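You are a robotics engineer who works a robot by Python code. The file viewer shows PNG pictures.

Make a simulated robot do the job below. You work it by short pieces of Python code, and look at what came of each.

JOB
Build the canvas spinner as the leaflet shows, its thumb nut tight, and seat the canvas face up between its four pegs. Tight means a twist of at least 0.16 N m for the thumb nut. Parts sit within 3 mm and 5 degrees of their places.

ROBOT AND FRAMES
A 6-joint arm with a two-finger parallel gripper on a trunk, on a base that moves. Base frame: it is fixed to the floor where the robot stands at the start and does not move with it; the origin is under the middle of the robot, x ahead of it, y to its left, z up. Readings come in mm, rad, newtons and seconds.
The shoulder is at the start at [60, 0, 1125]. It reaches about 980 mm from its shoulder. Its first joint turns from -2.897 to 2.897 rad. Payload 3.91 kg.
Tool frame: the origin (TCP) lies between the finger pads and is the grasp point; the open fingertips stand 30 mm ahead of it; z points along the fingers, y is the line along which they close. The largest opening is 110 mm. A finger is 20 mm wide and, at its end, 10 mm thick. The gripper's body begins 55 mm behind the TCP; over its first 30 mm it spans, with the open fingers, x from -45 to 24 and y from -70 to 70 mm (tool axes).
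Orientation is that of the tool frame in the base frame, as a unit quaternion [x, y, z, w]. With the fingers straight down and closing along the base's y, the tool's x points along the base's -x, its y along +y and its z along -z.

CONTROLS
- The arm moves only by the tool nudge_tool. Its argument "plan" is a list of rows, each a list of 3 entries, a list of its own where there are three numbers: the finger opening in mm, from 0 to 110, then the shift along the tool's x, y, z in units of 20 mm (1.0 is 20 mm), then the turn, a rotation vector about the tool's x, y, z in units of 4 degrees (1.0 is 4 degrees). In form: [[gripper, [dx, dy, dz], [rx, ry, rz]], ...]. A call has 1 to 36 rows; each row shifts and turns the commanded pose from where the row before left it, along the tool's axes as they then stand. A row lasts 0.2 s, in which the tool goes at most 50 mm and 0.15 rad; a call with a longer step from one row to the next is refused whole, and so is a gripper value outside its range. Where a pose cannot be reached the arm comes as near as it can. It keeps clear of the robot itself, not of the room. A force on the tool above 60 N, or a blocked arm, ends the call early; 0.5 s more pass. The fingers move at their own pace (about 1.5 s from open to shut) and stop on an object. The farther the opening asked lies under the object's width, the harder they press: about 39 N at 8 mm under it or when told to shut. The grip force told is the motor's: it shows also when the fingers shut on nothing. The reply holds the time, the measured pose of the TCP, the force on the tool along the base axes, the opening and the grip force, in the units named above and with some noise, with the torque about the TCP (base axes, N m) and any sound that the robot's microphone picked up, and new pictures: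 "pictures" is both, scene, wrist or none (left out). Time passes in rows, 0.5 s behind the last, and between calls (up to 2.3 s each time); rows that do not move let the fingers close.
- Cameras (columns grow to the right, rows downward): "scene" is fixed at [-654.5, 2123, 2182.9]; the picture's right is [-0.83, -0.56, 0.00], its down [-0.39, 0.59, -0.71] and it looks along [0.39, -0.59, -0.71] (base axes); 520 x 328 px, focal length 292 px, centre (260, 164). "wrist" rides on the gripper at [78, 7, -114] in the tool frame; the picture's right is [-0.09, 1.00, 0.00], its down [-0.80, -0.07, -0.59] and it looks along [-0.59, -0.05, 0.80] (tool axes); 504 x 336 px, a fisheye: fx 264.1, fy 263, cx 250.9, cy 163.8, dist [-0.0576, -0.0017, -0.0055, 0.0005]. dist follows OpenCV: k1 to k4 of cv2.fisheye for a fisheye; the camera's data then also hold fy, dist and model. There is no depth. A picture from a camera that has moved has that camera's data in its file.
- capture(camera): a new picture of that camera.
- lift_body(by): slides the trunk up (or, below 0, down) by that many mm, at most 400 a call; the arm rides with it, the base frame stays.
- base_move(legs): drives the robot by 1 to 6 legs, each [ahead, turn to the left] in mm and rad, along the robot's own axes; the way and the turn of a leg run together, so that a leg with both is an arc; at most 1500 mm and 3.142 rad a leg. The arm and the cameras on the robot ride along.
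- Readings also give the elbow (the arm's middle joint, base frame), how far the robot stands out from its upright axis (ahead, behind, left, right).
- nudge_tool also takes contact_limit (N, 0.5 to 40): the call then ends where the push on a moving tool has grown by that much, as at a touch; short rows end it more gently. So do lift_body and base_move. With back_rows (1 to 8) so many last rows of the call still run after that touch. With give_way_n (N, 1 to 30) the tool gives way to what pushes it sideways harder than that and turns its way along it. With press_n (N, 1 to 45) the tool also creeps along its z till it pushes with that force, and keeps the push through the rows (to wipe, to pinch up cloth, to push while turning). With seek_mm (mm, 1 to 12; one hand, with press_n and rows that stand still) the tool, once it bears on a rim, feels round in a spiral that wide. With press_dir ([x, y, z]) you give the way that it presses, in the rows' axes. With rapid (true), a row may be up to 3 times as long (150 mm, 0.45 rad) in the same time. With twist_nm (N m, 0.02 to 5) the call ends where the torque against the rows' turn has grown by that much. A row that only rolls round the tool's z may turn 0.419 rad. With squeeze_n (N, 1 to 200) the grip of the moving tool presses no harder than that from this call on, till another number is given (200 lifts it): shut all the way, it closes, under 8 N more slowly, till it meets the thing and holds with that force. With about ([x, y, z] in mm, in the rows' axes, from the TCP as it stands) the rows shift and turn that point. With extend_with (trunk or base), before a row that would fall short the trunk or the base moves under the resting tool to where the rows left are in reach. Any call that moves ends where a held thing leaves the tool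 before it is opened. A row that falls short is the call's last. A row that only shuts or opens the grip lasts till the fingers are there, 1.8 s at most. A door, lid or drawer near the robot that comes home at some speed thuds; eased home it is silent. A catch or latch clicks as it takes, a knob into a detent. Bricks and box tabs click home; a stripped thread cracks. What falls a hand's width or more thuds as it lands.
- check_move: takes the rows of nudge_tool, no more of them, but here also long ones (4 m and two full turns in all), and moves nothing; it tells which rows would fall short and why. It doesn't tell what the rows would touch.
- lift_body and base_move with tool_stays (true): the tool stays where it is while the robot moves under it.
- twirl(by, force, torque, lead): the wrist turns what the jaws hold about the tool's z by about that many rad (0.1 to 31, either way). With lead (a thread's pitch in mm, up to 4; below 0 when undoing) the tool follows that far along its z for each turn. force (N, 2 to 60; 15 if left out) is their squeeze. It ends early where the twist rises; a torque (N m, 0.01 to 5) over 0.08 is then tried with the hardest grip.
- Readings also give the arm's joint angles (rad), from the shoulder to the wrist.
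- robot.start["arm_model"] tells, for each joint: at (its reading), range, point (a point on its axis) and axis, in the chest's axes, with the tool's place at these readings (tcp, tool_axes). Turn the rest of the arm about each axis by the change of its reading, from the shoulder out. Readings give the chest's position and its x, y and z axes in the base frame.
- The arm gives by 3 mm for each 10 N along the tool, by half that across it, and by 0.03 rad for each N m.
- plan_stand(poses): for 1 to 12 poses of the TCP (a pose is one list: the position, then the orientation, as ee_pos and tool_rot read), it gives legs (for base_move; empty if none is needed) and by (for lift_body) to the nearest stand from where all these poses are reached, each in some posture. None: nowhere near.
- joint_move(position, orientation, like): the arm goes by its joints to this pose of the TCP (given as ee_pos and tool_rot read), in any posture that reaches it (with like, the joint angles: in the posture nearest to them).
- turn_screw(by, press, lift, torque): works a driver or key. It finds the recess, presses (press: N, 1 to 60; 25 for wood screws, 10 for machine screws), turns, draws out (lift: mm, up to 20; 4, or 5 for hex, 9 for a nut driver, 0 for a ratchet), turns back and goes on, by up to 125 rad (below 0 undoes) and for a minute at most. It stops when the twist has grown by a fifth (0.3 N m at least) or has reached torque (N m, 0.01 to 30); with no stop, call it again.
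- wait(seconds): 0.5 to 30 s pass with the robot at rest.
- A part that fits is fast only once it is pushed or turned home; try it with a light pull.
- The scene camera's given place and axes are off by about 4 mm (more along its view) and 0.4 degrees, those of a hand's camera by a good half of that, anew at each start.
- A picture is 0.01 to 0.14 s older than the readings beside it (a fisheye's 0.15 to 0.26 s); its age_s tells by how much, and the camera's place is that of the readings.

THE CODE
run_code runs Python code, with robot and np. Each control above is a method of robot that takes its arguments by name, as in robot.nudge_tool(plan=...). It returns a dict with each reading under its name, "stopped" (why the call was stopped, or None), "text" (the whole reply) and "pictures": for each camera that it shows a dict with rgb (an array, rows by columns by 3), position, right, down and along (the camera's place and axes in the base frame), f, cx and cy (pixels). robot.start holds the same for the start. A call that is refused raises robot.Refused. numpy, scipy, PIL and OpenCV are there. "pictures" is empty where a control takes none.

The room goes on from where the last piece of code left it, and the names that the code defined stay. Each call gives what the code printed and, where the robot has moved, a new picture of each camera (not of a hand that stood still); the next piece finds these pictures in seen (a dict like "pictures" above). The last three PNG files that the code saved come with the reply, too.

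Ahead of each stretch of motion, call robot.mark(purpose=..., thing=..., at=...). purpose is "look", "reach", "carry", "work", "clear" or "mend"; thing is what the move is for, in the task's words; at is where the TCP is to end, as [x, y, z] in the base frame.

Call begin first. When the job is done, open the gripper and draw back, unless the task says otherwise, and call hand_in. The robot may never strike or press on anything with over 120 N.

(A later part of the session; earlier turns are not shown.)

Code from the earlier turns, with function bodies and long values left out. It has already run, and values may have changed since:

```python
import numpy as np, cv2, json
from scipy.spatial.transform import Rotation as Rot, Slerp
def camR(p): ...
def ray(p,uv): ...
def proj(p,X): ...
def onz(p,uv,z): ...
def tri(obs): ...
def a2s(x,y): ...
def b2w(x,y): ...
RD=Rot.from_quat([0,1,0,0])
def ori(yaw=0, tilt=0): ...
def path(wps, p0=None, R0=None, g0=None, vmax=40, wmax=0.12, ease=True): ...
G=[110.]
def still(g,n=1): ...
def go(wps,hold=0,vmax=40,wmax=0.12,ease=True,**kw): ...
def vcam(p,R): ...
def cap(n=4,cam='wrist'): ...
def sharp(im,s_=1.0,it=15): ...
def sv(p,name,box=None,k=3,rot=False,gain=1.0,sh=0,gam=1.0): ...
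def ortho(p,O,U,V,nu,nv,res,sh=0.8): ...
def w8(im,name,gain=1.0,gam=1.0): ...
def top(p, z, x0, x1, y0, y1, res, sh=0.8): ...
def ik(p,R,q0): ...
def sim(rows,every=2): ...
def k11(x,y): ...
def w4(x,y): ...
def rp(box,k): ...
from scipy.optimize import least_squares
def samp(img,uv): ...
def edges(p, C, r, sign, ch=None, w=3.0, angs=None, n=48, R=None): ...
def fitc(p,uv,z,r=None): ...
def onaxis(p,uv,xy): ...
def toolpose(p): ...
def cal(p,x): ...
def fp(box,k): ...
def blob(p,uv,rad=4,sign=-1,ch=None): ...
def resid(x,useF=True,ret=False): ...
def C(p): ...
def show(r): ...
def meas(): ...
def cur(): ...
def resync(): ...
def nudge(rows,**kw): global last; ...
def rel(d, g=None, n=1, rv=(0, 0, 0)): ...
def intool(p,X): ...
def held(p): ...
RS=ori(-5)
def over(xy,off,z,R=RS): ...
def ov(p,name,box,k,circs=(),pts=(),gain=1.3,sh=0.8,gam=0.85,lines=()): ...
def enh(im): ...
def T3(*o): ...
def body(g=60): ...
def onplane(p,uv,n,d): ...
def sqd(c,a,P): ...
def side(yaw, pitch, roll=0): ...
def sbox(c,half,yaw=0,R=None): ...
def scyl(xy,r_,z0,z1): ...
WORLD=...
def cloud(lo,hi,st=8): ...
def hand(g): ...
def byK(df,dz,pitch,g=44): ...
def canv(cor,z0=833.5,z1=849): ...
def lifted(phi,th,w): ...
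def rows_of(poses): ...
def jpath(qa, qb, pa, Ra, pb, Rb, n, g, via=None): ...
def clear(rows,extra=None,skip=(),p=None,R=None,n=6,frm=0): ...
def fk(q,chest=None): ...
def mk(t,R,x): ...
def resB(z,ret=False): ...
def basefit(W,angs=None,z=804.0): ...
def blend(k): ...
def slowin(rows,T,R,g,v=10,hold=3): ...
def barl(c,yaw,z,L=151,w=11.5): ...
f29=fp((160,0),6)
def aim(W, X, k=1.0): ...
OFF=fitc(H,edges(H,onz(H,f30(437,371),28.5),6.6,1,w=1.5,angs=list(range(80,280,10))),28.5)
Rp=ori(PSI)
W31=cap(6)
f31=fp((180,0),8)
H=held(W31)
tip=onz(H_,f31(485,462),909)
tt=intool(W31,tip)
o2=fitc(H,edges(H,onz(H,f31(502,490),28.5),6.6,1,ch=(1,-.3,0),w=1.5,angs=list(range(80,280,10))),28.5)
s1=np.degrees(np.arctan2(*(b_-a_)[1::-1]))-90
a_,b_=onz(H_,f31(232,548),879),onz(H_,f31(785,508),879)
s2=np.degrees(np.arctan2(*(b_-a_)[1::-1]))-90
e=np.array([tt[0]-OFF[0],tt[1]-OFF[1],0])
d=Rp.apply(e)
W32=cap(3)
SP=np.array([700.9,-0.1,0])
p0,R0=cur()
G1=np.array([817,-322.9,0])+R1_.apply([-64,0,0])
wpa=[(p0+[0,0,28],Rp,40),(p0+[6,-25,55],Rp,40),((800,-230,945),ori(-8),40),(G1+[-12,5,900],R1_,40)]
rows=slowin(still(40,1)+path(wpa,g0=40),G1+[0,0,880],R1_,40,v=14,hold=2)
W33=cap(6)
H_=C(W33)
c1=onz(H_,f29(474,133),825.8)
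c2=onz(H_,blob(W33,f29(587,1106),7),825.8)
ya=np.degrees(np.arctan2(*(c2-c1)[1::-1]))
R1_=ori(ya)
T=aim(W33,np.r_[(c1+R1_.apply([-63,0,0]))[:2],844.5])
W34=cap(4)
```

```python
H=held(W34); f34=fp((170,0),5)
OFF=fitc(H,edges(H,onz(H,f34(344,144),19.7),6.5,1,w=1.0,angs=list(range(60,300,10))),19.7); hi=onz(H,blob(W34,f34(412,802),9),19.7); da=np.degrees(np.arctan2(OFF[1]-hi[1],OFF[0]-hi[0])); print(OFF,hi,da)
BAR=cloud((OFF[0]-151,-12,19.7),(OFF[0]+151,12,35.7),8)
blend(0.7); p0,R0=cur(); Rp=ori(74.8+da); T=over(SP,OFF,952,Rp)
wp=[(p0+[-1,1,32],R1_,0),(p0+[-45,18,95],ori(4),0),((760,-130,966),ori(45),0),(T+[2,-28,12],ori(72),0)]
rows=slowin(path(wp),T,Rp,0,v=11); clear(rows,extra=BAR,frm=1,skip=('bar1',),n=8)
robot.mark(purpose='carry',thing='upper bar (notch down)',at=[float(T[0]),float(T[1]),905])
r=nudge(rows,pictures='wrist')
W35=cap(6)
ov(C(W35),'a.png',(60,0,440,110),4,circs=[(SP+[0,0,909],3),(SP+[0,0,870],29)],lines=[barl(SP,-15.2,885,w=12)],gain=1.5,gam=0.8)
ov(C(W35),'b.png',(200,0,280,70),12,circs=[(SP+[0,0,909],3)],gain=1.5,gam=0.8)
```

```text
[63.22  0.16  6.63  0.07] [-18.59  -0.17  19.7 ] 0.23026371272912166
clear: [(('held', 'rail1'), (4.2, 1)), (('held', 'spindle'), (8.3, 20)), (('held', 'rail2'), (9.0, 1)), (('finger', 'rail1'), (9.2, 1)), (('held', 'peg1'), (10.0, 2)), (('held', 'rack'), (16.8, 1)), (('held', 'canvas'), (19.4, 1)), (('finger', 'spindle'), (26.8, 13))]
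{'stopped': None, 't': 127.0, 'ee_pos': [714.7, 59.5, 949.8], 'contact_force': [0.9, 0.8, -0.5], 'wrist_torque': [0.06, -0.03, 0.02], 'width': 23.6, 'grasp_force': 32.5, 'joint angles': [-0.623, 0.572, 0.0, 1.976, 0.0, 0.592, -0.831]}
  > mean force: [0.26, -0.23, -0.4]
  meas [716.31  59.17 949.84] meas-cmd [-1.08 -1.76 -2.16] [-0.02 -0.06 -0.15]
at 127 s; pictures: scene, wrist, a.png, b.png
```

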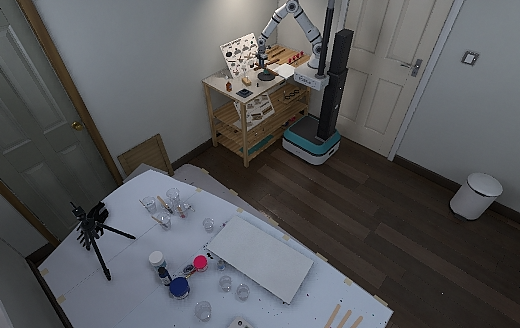

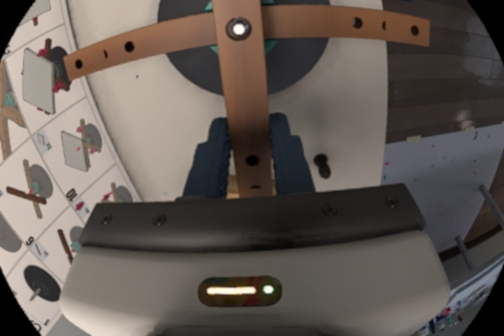

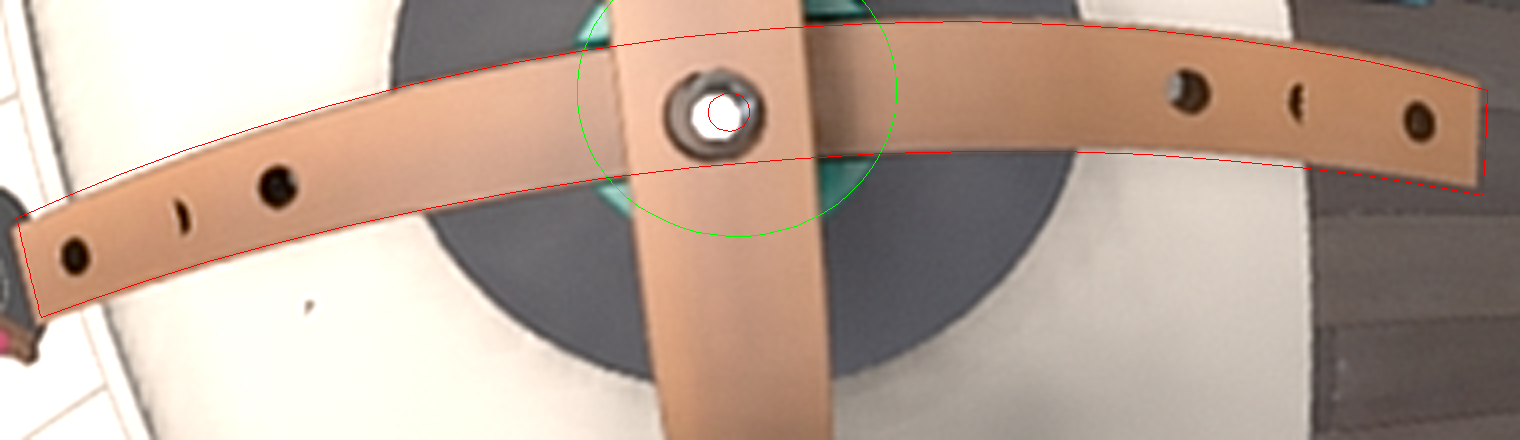

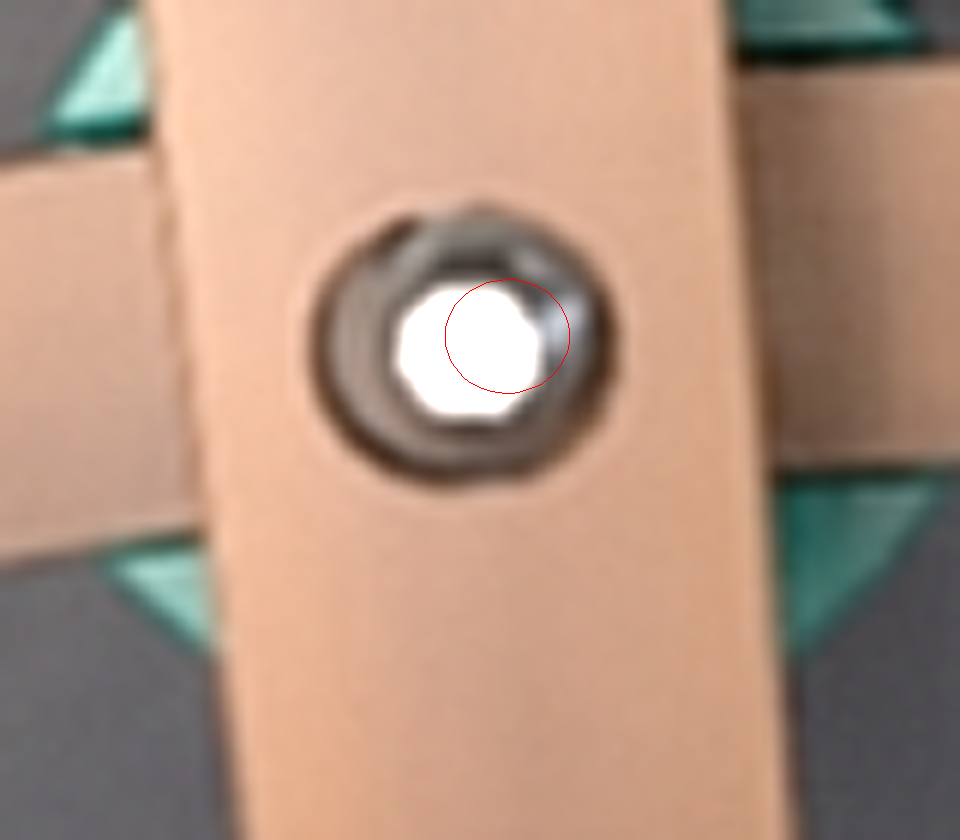

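```python
f35=fp((200,0),12); f35a=fp((60,0),4); H_=C(W35); H=held(W35)
tip=onz(H_,f35(468,350),909); tt=intool(W35,tip); o2=onz(H,f35(464,346),19.7); print(tip,tt,o2)
hs=[onz(H_,blob(W35,f35a(*u),6),885) for u in [(75,256),(277,186),(1419,121)]]; print(hs)
yl=np.degrees(np.arctan2(*(hs[0]-hs[2])[1::-1])); yt=np.degrees((toolpose(W35)[1]*RD.inv()).as_rotvec())[2]; print(yl,yt,(yl+90+da)-yt)
resync(); p0,R0=cur()
dy=(yl+90+da)-yt; R1_=Rot.from_euler('z',dy,degrees=True)*R0
T=p0+R0.apply([tt[0],tt[1],0])-R1_.apply([o2[0],o2[1],0])
rows=rows_of([(T+[0,0,-3],R1_,0)])+[[0.,[0,0,0.24],[0,0,0]] for i in range(10)]
r=nudge(rows,contact_limit=5,pictures='wrist')
W36=cap(3); ov(C(W36),'a.png',(150,0,330,120),7,circs=[(SP+[0,0,909],3)],gain=1.6)
```

```text
[702.91  -0.09 909.  ] [60.84 -0.86 40.82] [63.33  0.16 19.7 ]
[array([833.13, -34.2 , 885.  ]), array([782.83, -21.2 , 885.  ]), array([572.92,  33.34, 885.  ])]
-14.549686907234099 74.87691736232063 0.8036594431743964
{'stopped': "stopped in row 9: the force on the tool changed by as much as was asked; the commanded pose now lies on the row's line, as far along as the tool got", 't': 129.2, 'ee_pos': [717.1, 61.5, 921.9], 'contact_force': [-2.5, 1.6, -0.3], 'wrist_torque': [0.09, 0.05, -0.2], 'width': 23.6, 'grasp_force': 33.2, 'joint angles': [-0.623, 0.632, 0.0, 1.974, 0.005, 0.536, -0.846]}
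  > stopped in row 9: the force on the tool changed by as much as was asked; the commanded pose now lies on the row's line, as far along as the tool got
  meas [716.95  60.47 921.71] meas-cmd [-0.18 -1.05 22.87] [ 0.19  0.19 -0.25]
at 129 s; pictures: scene, wrist, a.png
```

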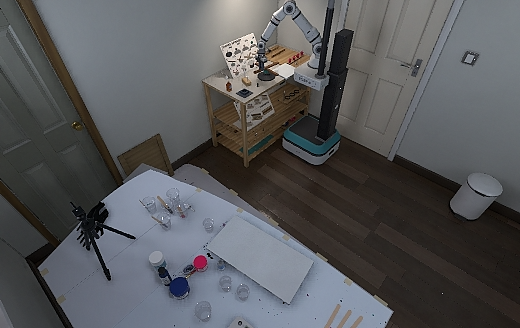

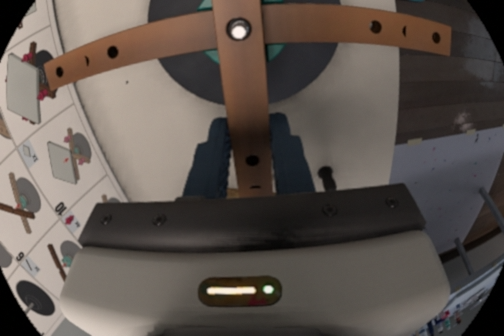

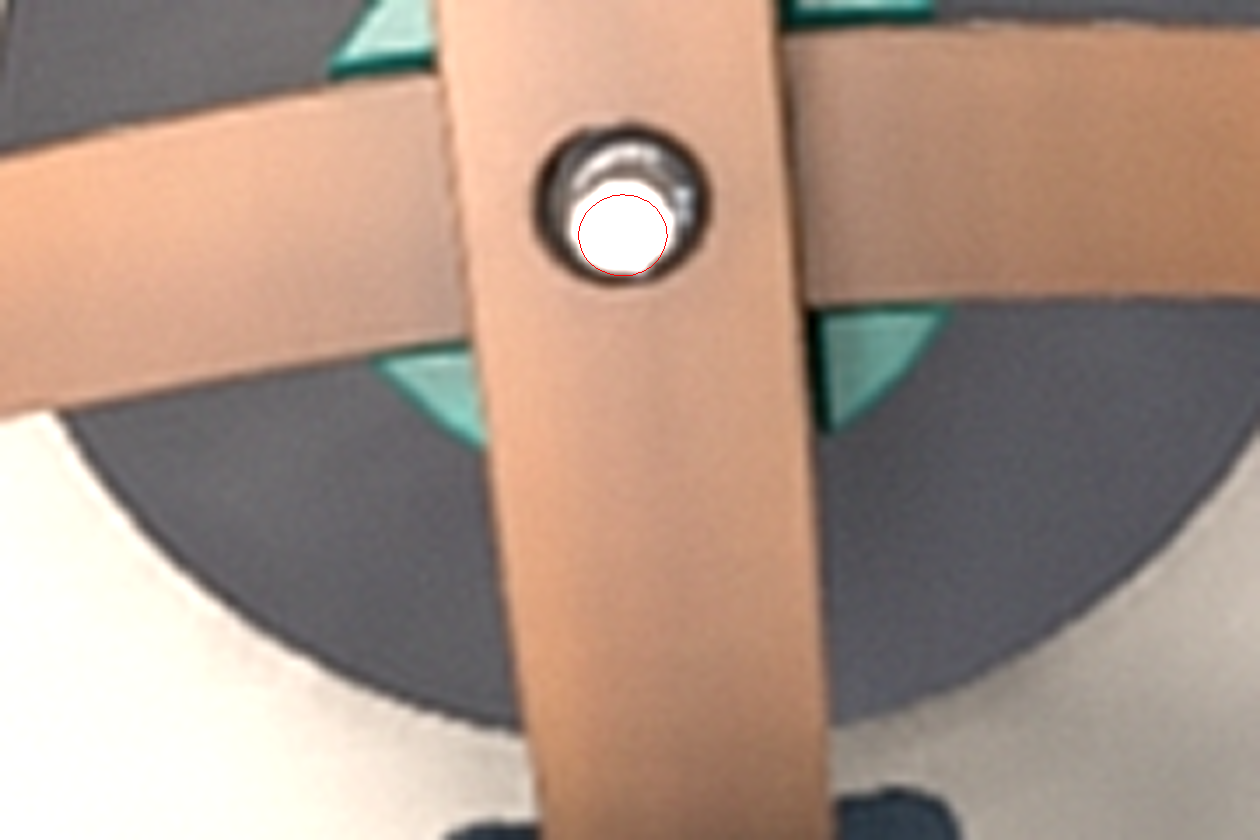

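```python
r=nudge(rel((-0.8,0.4,-1.5),0,1)+rel((0,0,-20),0,5),contact_limit=6,pictures='wrist')
W36=cap(3); ov(C(W36),'a.png',(150,0,330,120),7,circs=[(SP+[0,0,909],3)],gain=1.6)
```

```text
{'stopped': "stopped in row 6: the force on the tool changed by as much as was asked; the commanded pose now lies on the row's line, as far along as the tool got", 't': 131.0, 'ee_pos': [716.5, 61.3, 904.2], 'contact_force': [-0.8, -0.3, -0.2], 'wrist_torque': [0.02, 0.03, -0.03], 'width': 23.6, 'grasp_force': 32.7, 'joint angles': [-0.627, 0.667, 0.0, 1.974, 0.002, 0.499, -0.845]}
  > stopped in row 6: the force on the tool changed by as much as was asked; the commanded pose now lies on the row's line, as far along as the tool got
  meas [716.24  61.38 904.62] meas-cmd [0.1  0.51 4.41] [ 0.03 -0.25  0.24]
at 131 s; pictures: scene, wrist, a.png
```

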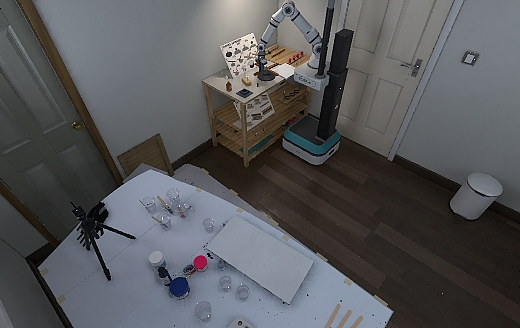

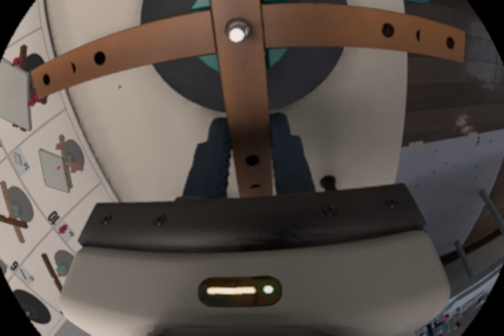

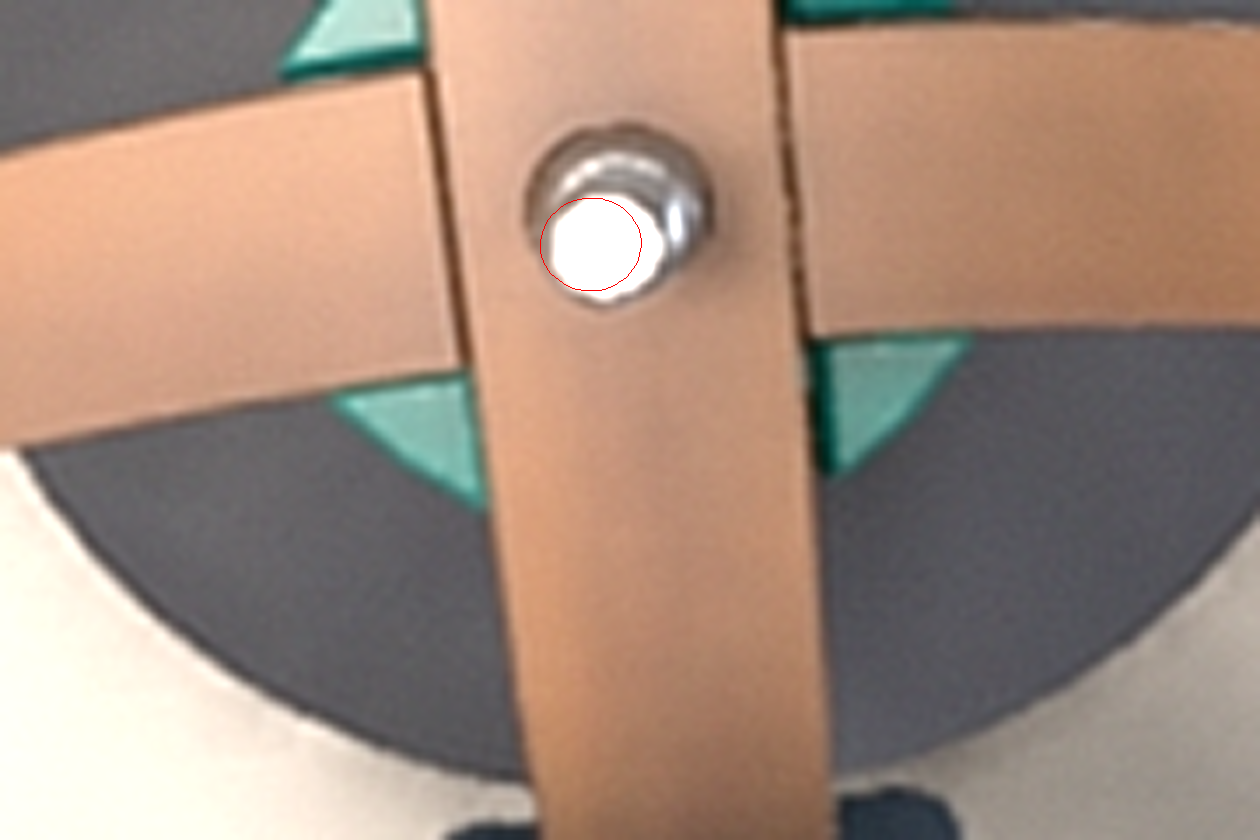

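```python
del WORLD['bar1']; WORLD['barU']=sbox((SP[0],SP[1],877),(151,12,8),75.3); WORLD['ring']=scyl((580.1,-358.8),12.5,809,819); WORLD['nut']=scyl((661.4,-491.7),14,809,822)
p0,R0=cur(); Rr=ori(0)
wpa=[(p0+[0,0,28],R0,40),(p0+[-10,-30,58],ori(66),40),((625,-220,945),ori(22),40),((581,-352,895),Rr,40)]
rows=slowin(still(40,1)+path(wpa,g0=40),np.array([580,-358.8,872]),Rr,40,v=13,hold=2); clear(rows,frm=1); print(robot.check_move(plan=rows)['text']); sim(rows,4)
robot.mark(purpose='reach',thing='white spacer ring',at=[580,-359,842])
r=nudge(rows,squeeze_n=200,pictures='wrist')
W37=cap(6)
ov(C(W37),'a.png',(200,60,300,160),9,circs=[((580.1,-358.8,819),12.5),((580.1,-358.8,819),6.3)],gain=1.3)
```

```text
clear: [(('finger', 'barU'), (7.2, 1)), (('finger', 'peg2'), (22.7, 17)), (('finger', 'ring'), (24.2, 19)), (('finger', 'peg1'), (24.6, 13)), (('finger', 'spindle'), (25.6, 4)), (('finger', 'hubS'), (27.1, 1))]
every row is in reach
0 [716.  61. 905.] [-0.62, 0.67, 1.98, 0.0, 0.49, -0.85]
4 [699.   8. 962.] [-0.54, 0.49, 2.09, 0.0, 0.56, -0.67]
8 [ 652. -138.  954.] [-0.21, 0.39, 2.34, 0.0, 0.41, -0.56]
12 [ 604. -282.  928.] [0.21, 0.42, 2.42, 0.0, 0.3, -0.56]
16 [ 580. -355.  884.] [0.43, 0.56, 2.38, 0.0, 0.2, -0.58]
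19 [ 580. -359.  872.] [0.44, 0.6, 2.37, 0.0, 0.17, -0.59]
{'stopped': None, 't': 135.6, 'ee_pos': [581.0, -357.3, 874.6], 'contact_force': [0.6, -0.4, 0.0], 'wrist_torque': [0.04, 0.0, -0.02], 'width': 40.2, 'grasp_force': 0.0, 'joint angles': [0.424, 0.588, 0.0, 2.381, -0.019, 0.169, -0.559]}
  > mean force: [-0.05, -0.04, -0.2]
  meas [ 580.95 -356.12  874.11] meas-cmd [0.95 2.68 2.11] [-0.3  -0.13  0.36]
at 136 s; pictures: scene, wrist, a.png
```

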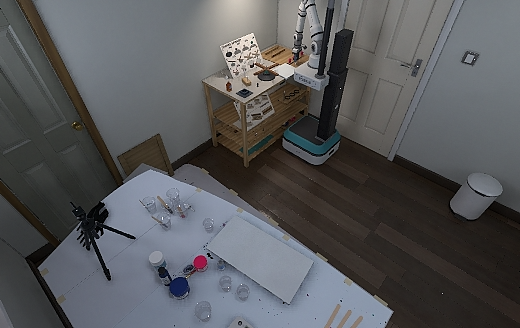

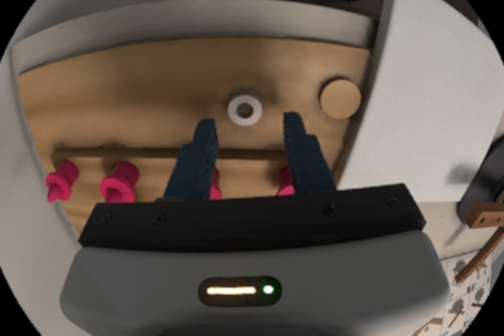

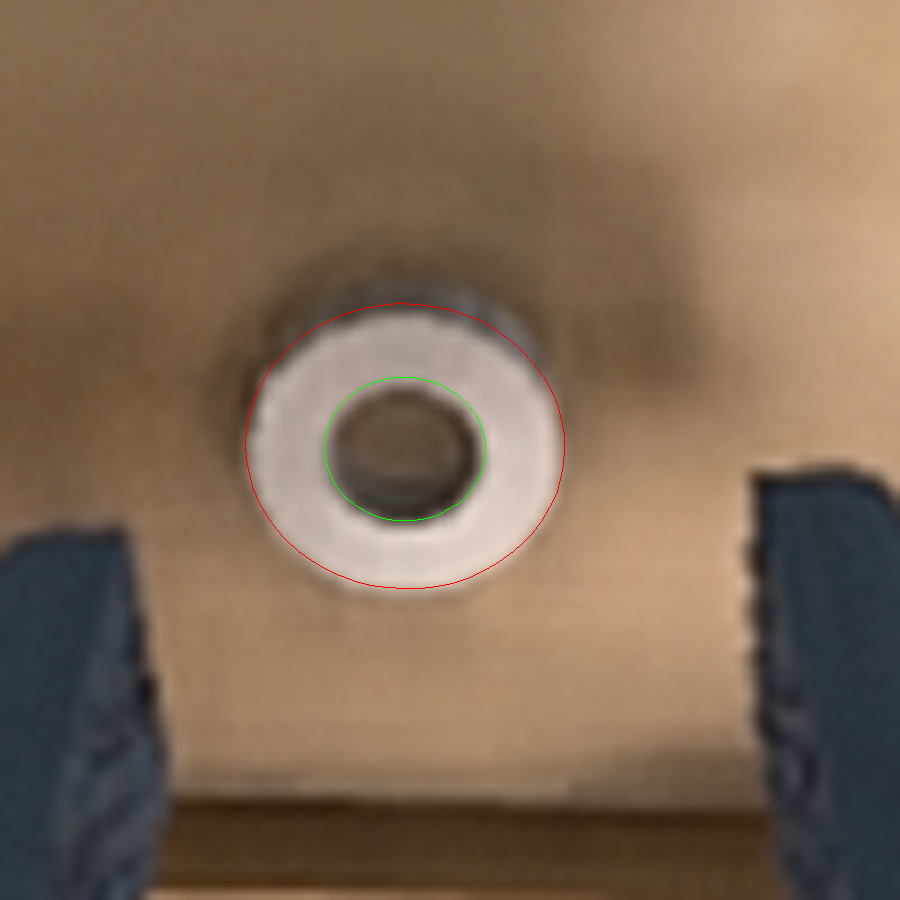

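```python
blend(0.5)
T=np.array([580.7,-358.8,842.3])
r=nudge(path([(T+[0,0,14],Rr,40),(T,Rr,36)],vmax=13)+still(0,1),squeeze_n=20,pictures='wrist')
W38=cap(4); sv(W38,'a.png',box=(205,85,295,175),k=10,gain=1.5,sh=0.8)
H=held(W38); z=meas()[0][2]-819
for zz in (z-1.5,z,z+1.5): print(zz,fitc(H,edges(H,(0,0,zz),6.2,1,w=3),zz),fitc(H,edges(H,(0,0,zz),12.5,-1,ch=(0,0,1),w=3,angs=list(range(-50,51,10))+list(range(130,231,10))),zz))
```

```text
{'stopped': None, 't': 138.0, 'ee_pos': [580.2, -358.8, 844.1], 'contact_force': [0.3, 0.6, 1.3], 'wrist_torque': [0.0, -0.02, -0.03], 'width': 22.7, 'grasp_force': 17.0, 'joint angles': [0.433, 0.679, 0.0, 2.354, -0.002, 0.112, -0.578]}
  meas [ 580.15 -358.8   843.85] meas-cmd [-0.55 -0.    1.55] [0.15 0.16 0.04]
23.35475892710258 [ 1.25 -0.13  6.06  0.12] [ 1.22  0.09 12.03  1.03]
24.85475892710258 [ 0.42 -0.21  6.13  0.12] [ 0.38 -0.01 12.16  1.01]
26.35475892710258 [-0.41 -0.28  6.2   0.12] [-0.33  0.16 12.42  1.08]
at 138 s; pictures: scene, wrist, a.png
```

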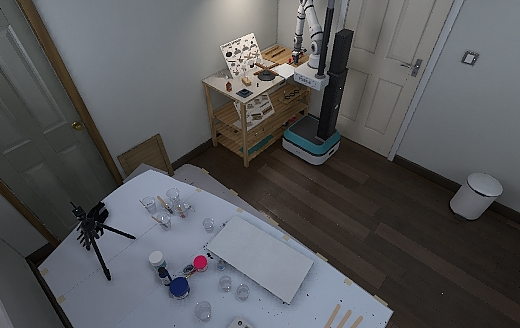

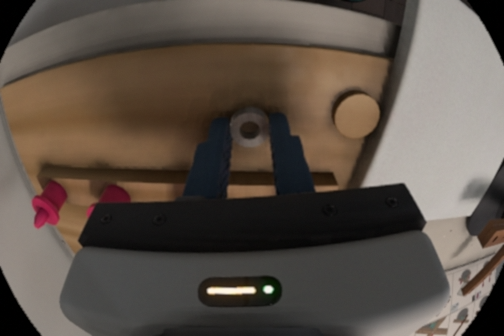

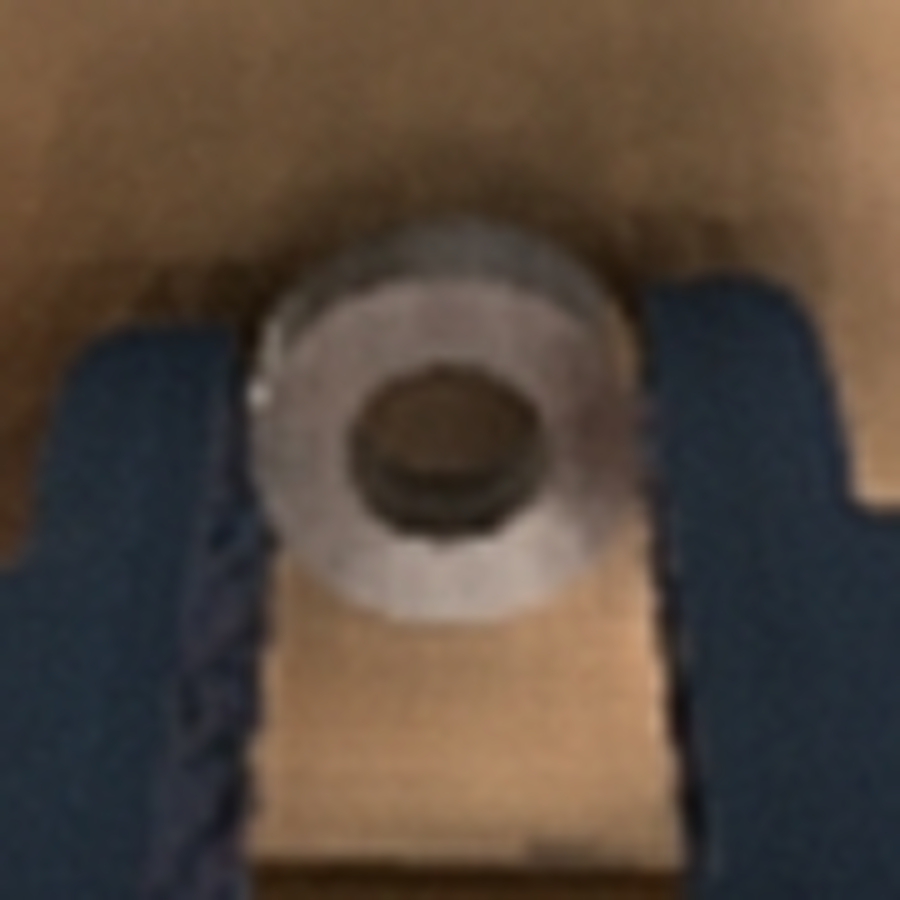

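```python
OFF=(0.5,-0.15); del WORLD['ring']
blend(0.6); p0,R0=cur(); T=over(SP,OFF,949,RS)
wp=[(p0+[0,2,45],Rr,0),((625,-240,945),ori(-2),0),(T+[-10,-28,14],RS,0)]
rows=slowin(path(wp),T,RS,0,v=11); clear(rows,frm=1)
robot.mark(purpose='carry',thing='white spacer ring',at=[float(T[0]),float(T[1]),919])
r=nudge(rows,pictures='wrist')
W39=cap(6)
def holes(W,yaw,z=885,which=((0,81.8),(0,133.6),(90,81.8),(90,133.6),(180,81.8),(180,133.6),(270,81.8),(270,133.6)),pr=True):
    Wc=C(W); L=[];M=[]
    for a,d in which:
        m=d*np.array([np.cos(np.radians(a)),np.sin(np.radians(a)),0]); X=SP+Rot.from_euler('z',yaw,degrees=True).apply(m)+[0,0,z]; uv=proj(Wc,X)
        if not(12<uv[0]<492 and 8<uv[1]<185) or (X-Wc['position'])@Wc['along']<20: continue
        E=edges(Wc,X,4.2,1,w=2.6,n=24)
        if len(E)<18: continue
        f=fitc(Wc,E,z)
        if pr: print(a,d,f)
        if abs(f[2]-4.1)<0.6 and f[3]<0.35: L.append(f[:2]);M.append(m[:2])
    L=np.array(L);M=np.array(M)
    g=least_squares(lambda v:(v[:2]+M@np.array([[np.cos(v[2]),np.sin(v[2])],[-np.sin(v[2]),np.cos(v[2])]])*v[3]-L).ravel(),[SP[0],SP[1],np.radians(yaw),1])
    print('cross',g.x[:2],np.degrees(g.x[2]).round(2),'scale',g.x[3].round(4),'res',np.abs(g.fun).max().round(2),len(L)); return g.x[:2],np.degrees(g.x[2])
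ov(C(W39),'a.png',(200,60,300,160),9,circs=[(SP+[0,0,909],3),(SP+[0,0,885],6)],lines=[barl(SP,-14.6,885,w=12),barl(SP,75.4,885,w=12)],gain=1.6)
print(basefit(W39)); cx,yl=holes(W39,-14.6); print(intool(W39,np.r_[cx,909]))
```

```text
clear: [(('finger', 'spindle'), (12.0, 18)), (('finger', 'peg2'), (25.8, 1)), (('finger', 'rack'), (27.4, 1)), (('finger', 'peg1'), (29.1, 2)), (('finger', 'board'), (31.6, 1)), (('finger', 'barL'), (34.0, 18))]
{'stopped': None, 't': 141.9, 'ee_pos': [703.6, -0.3, 947.3], 'contact_force': [-0.6, -0.1, -1.2], 'wrist_torque': [0.0, 0.01, -0.01], 'width': 22.7, 'grasp_force': 17.5, 'joint angles': [-0.517, 0.522, 0.0, 2.091, -0.003, 0.531, 0.456]}
  > mean force: [0.01, 0.01, 0.0]
  meas [703.11   0.25 947.65] meas-cmd [ 1.7   0.24 -1.35] [-0.07  0.07  0.2 ]
(array([702.25,   1.17,  87.02,   0.17]), 36)
90 81.8 [720.78  81.07   4.1    0.1 ]
90 133.6 [733.72 131.31   4.05   0.13]
270 81.8 [680.4  -77.84   4.11   0.09]
270 133.6 [ 667.51 -128.35    3.99    0.13]
cross [700.6    1.55] -14.29 scale 1.0027 res 0.1 4
[ 2.06  0.68 39.  ]
at 142 s; pictures: scene, wrist, a.png
```

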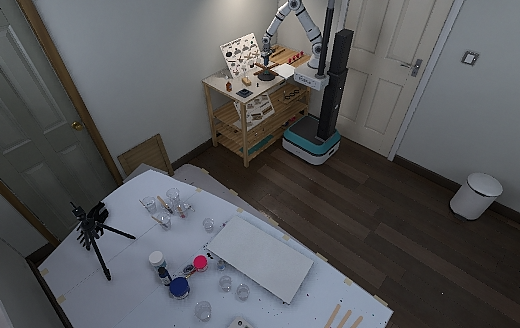

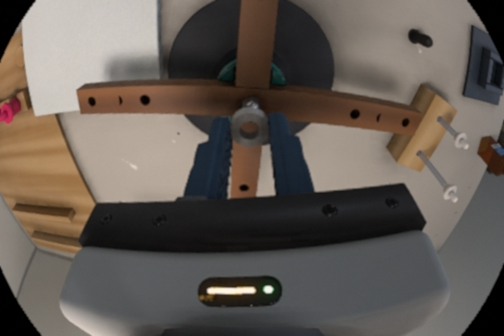

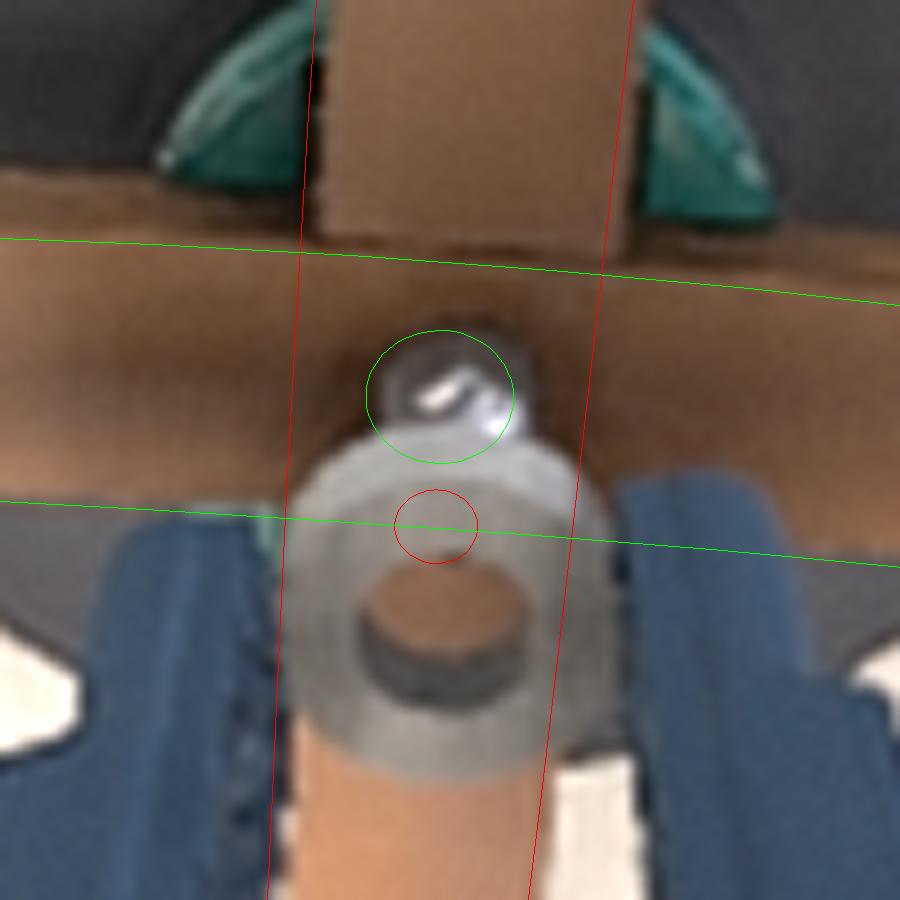

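```python
resync()
d=RS.apply([1.25,0.65,0])
r=nudge(rel(d+[0,0,-2.5],0,1)+rel((0,0,-31),0,7),contact_limit=4,pictures='wrist')
W40=cap(3); ov(C(W40),'a.png',(200,80,300,180),9,circs=[(SP+[0,0,909],3),(SP+[0,0,894],12.3)],gain=1.6)
```

```text
{'stopped': "stopped in row 8: the force on the tool changed by as much as was asked; the commanded pose now lies on the row's line, as far along as the tool got", 't': 144.1, 'ee_pos': [700.8, 0.3, 919.7], 'contact_force': [0.5, 0.9, 1.4], 'wrist_torque': [0.0, 0.05, 0.02], 'width': 22.4, 'grasp_force': 19.3, 'joint angles': [-0.52, 0.579, 0.0, 2.098, -0.002, 0.466, 0.457]}
  > stopped in row 8: the force on the tool changed by as much as was asked; the commanded pose now lies on the row's line, as far along as the tool got
  meas [700.38   0.8  919.82] meas-cmd [-1.54 -0.21  5.67] [0.04 0.01 0.02]
at 144 s; pictures: scene, wrist, a.png
```

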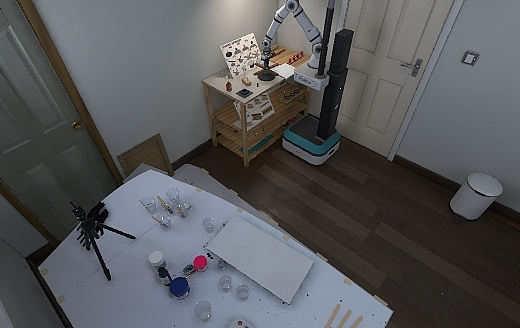

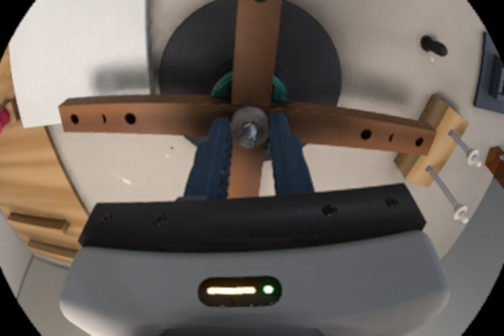

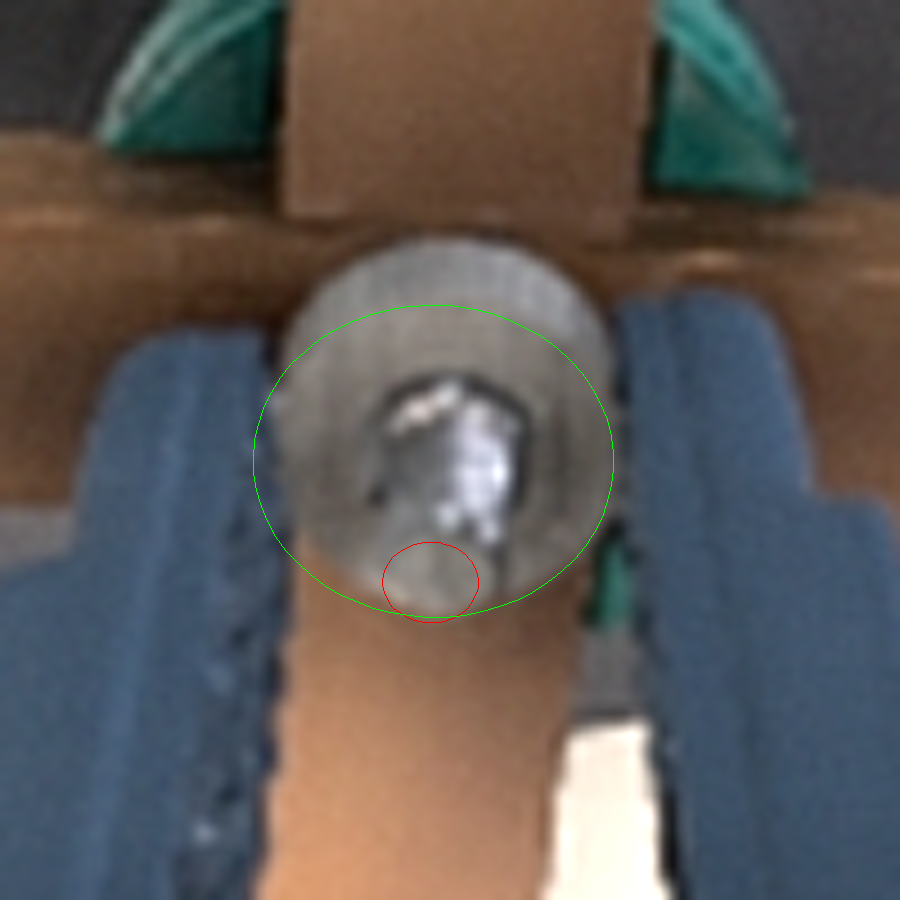

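```python
SP=np.array([700.7,0.6,0])
p0,R0=cur(); Rn=ori(-6.5)
wpa=[(p0+[0,0,22],R0,40),(p0+[-3,-28,42],R0,42),((678,-330,940),Rn,42),((662,-484,895),Rn,42)]
rows=slowin(still(38,1)+path(wpa,g0=38),np.array([661.4,-491.7,872]),Rn,42,v=13,hold=2); clear(rows,frm=1)
robot.mark(purpose='reach',thing='thumb nut',at=[661,-492,843])
r=nudge(rows,squeeze_n=200,pictures='wrist')
W41=cap(6)
ov(C(W41),'a.png',(200,60,300,160),9,circs=[((661.4,-491.7,822),14),((661.4,-491.7,822),3.5)],gain=1.5)
H_=C(W41); print(fitc(H_,edges(H_,(661.4,-491.7,822),14,1,ch=(-.3,0,1),w=3,angs=list(range(-100,101,10))),822),fitc(H_,edges(H_,(661.4,-491.7,822),3.7,1,w=2.5),822))
```

```text
clear: [(('finger', 'spindle'), (11.6, 2)), (('finger', 'barU'), (11.8, 1)), (('finger', 'barL'), (12.9, 1)), (('finger', 'hubS'), (17.8, 1)), (('finger', 'peg3'), (20.3, 18)), (('finger', 'nut'), (21.2, 20))]
{'stopped': None, 't': 148.9, 'ee_pos': [658.5, -492.0, 871.9], 'contact_force': [-0.3, -0.1, -0.6], 'wrist_torque': [-0.03, -0.01, 0.01], 'width': 42.2, 'grasp_force': 0.0, 'joint angles': [0.571, 0.75, 0.0, 1.93, -0.007, 0.457, -0.597]}
  > mean force: [0.18, -0.13, -0.18]
  meas [ 657.88 -491.65  872.51] meas-cmd [-3.52  0.05  0.51] [-0.33 -0.    0.01]
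[ 661.61 -490.85   14.74    0.14] [ 661.54 -490.54    4.22    0.09]
at 149 s; pictures: scene, wrist, a.png
```

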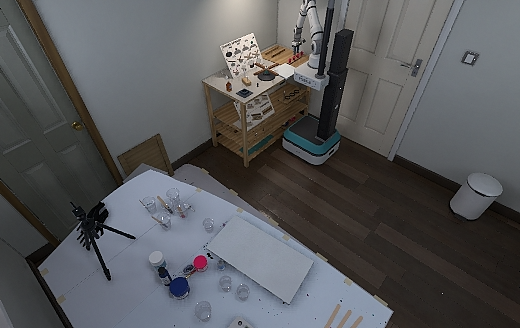

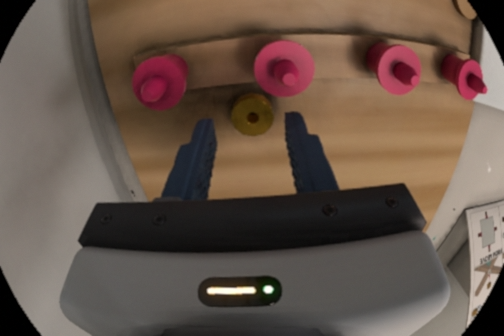

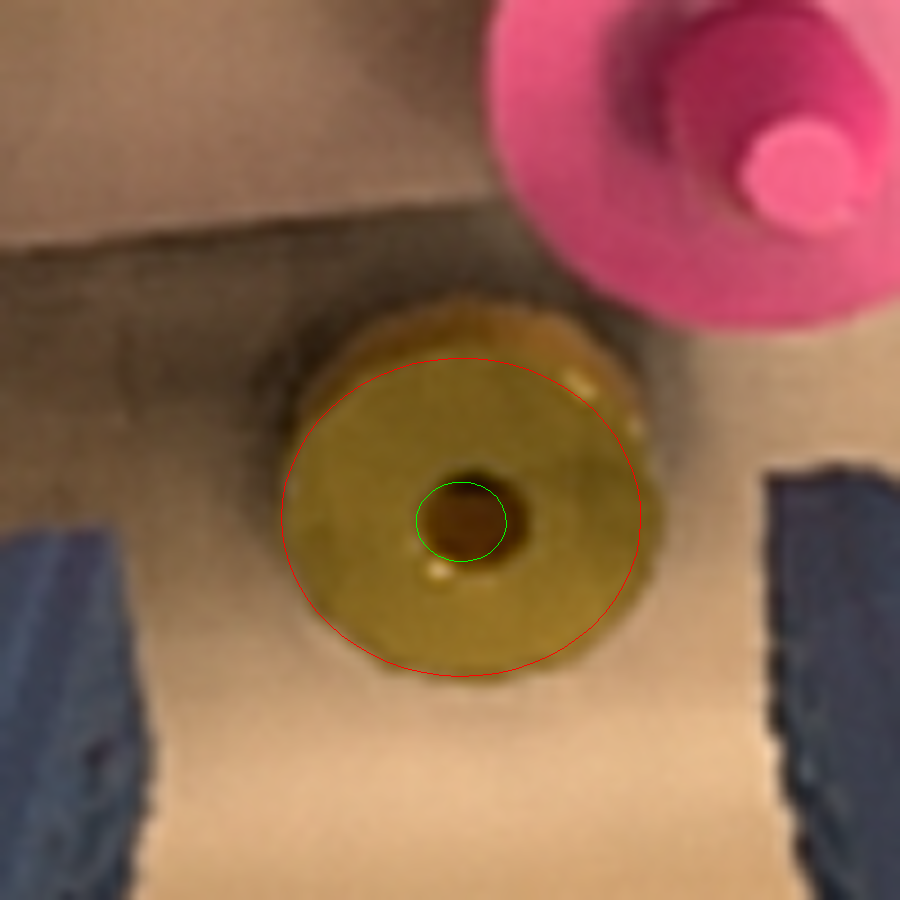

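```python
import inspect
print(cur(), meas(), G)
```

```text
(array([ 661.4, -491.7,  872. ]), Rotation.from_matrix(array([[-0.99,  0.11,  0.  ],
                            [ 0.11,  0.99,  0.  ],
                            [ 0.  ,  0.  , -1.  ]]))) (array([ 657.88, -491.65,  872.51]), Rotation.from_matrix(array([[-0.99,  0.11,  0.  ],
                            [ 0.11,  0.99, -0.01],
                            [-0.  , -0.01, -1.  ]]))) [42.0]
at 149 s; pictures: none, as the robot has not moved
```

```python
W42=cap(6)
print(toolpose(W42)[0], toolpose(W42)[1].as_euler('xyz',degrees=True))
sv(W42,'a.png',k=2,gain=1.2)
ov(C(W42),'b.png',(190,90,330,230),6,circs=[((661.6,-490.7,822),14.75),((661.6,-490.7,822),4.2)])
```

```text
[ 657.26 -491.3   873.12] [-179.68    0.06  173.44]
at 149 s; pictures: a.png, b.png
```

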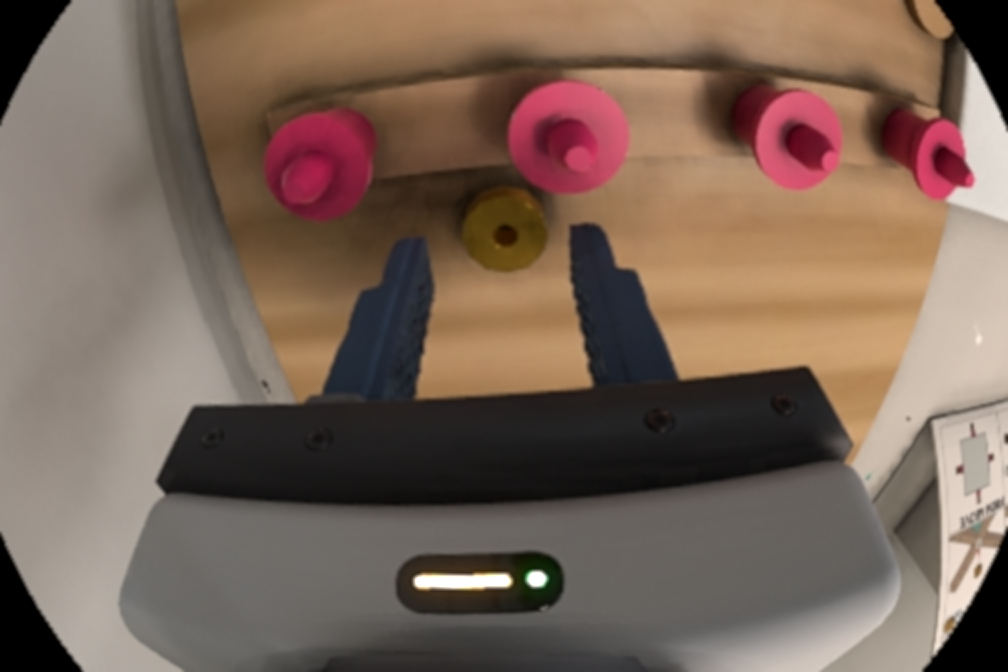

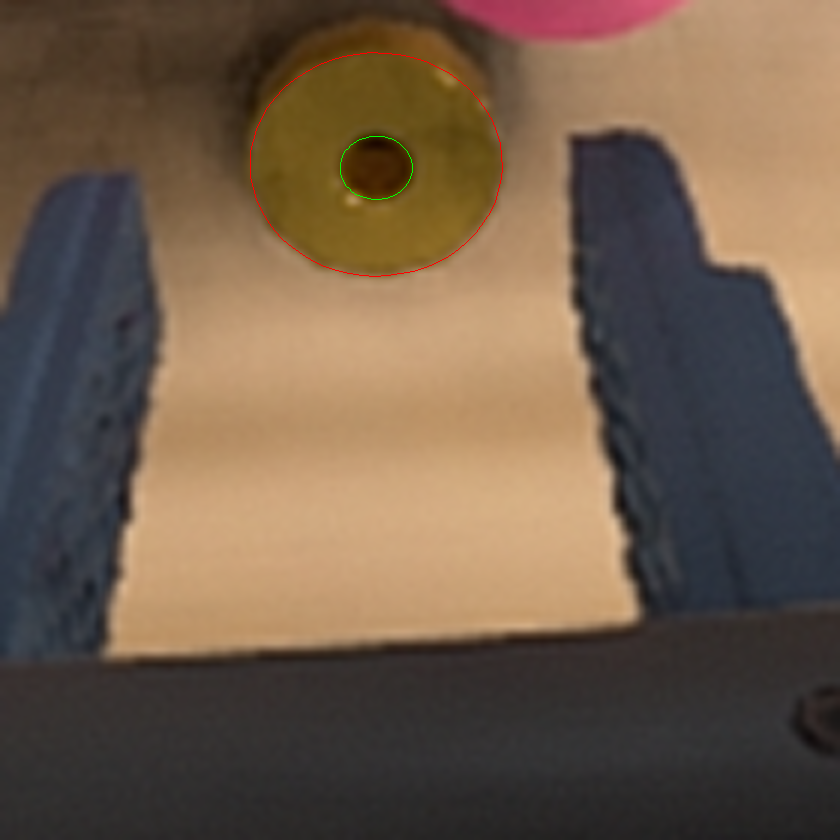

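```python
sv(W42,'a.png',box=(110,20,330,130),k=6,gain=1.3,sh=0.8)
sv(W42,'b.png',box=(330,20,504,130),k=6,gain=1.3,sh=0.8)
sv(W41,'c.png',k=2,gain=1.2)
```

```text
at 149 s; pictures: a.png, b.png, c.png
```

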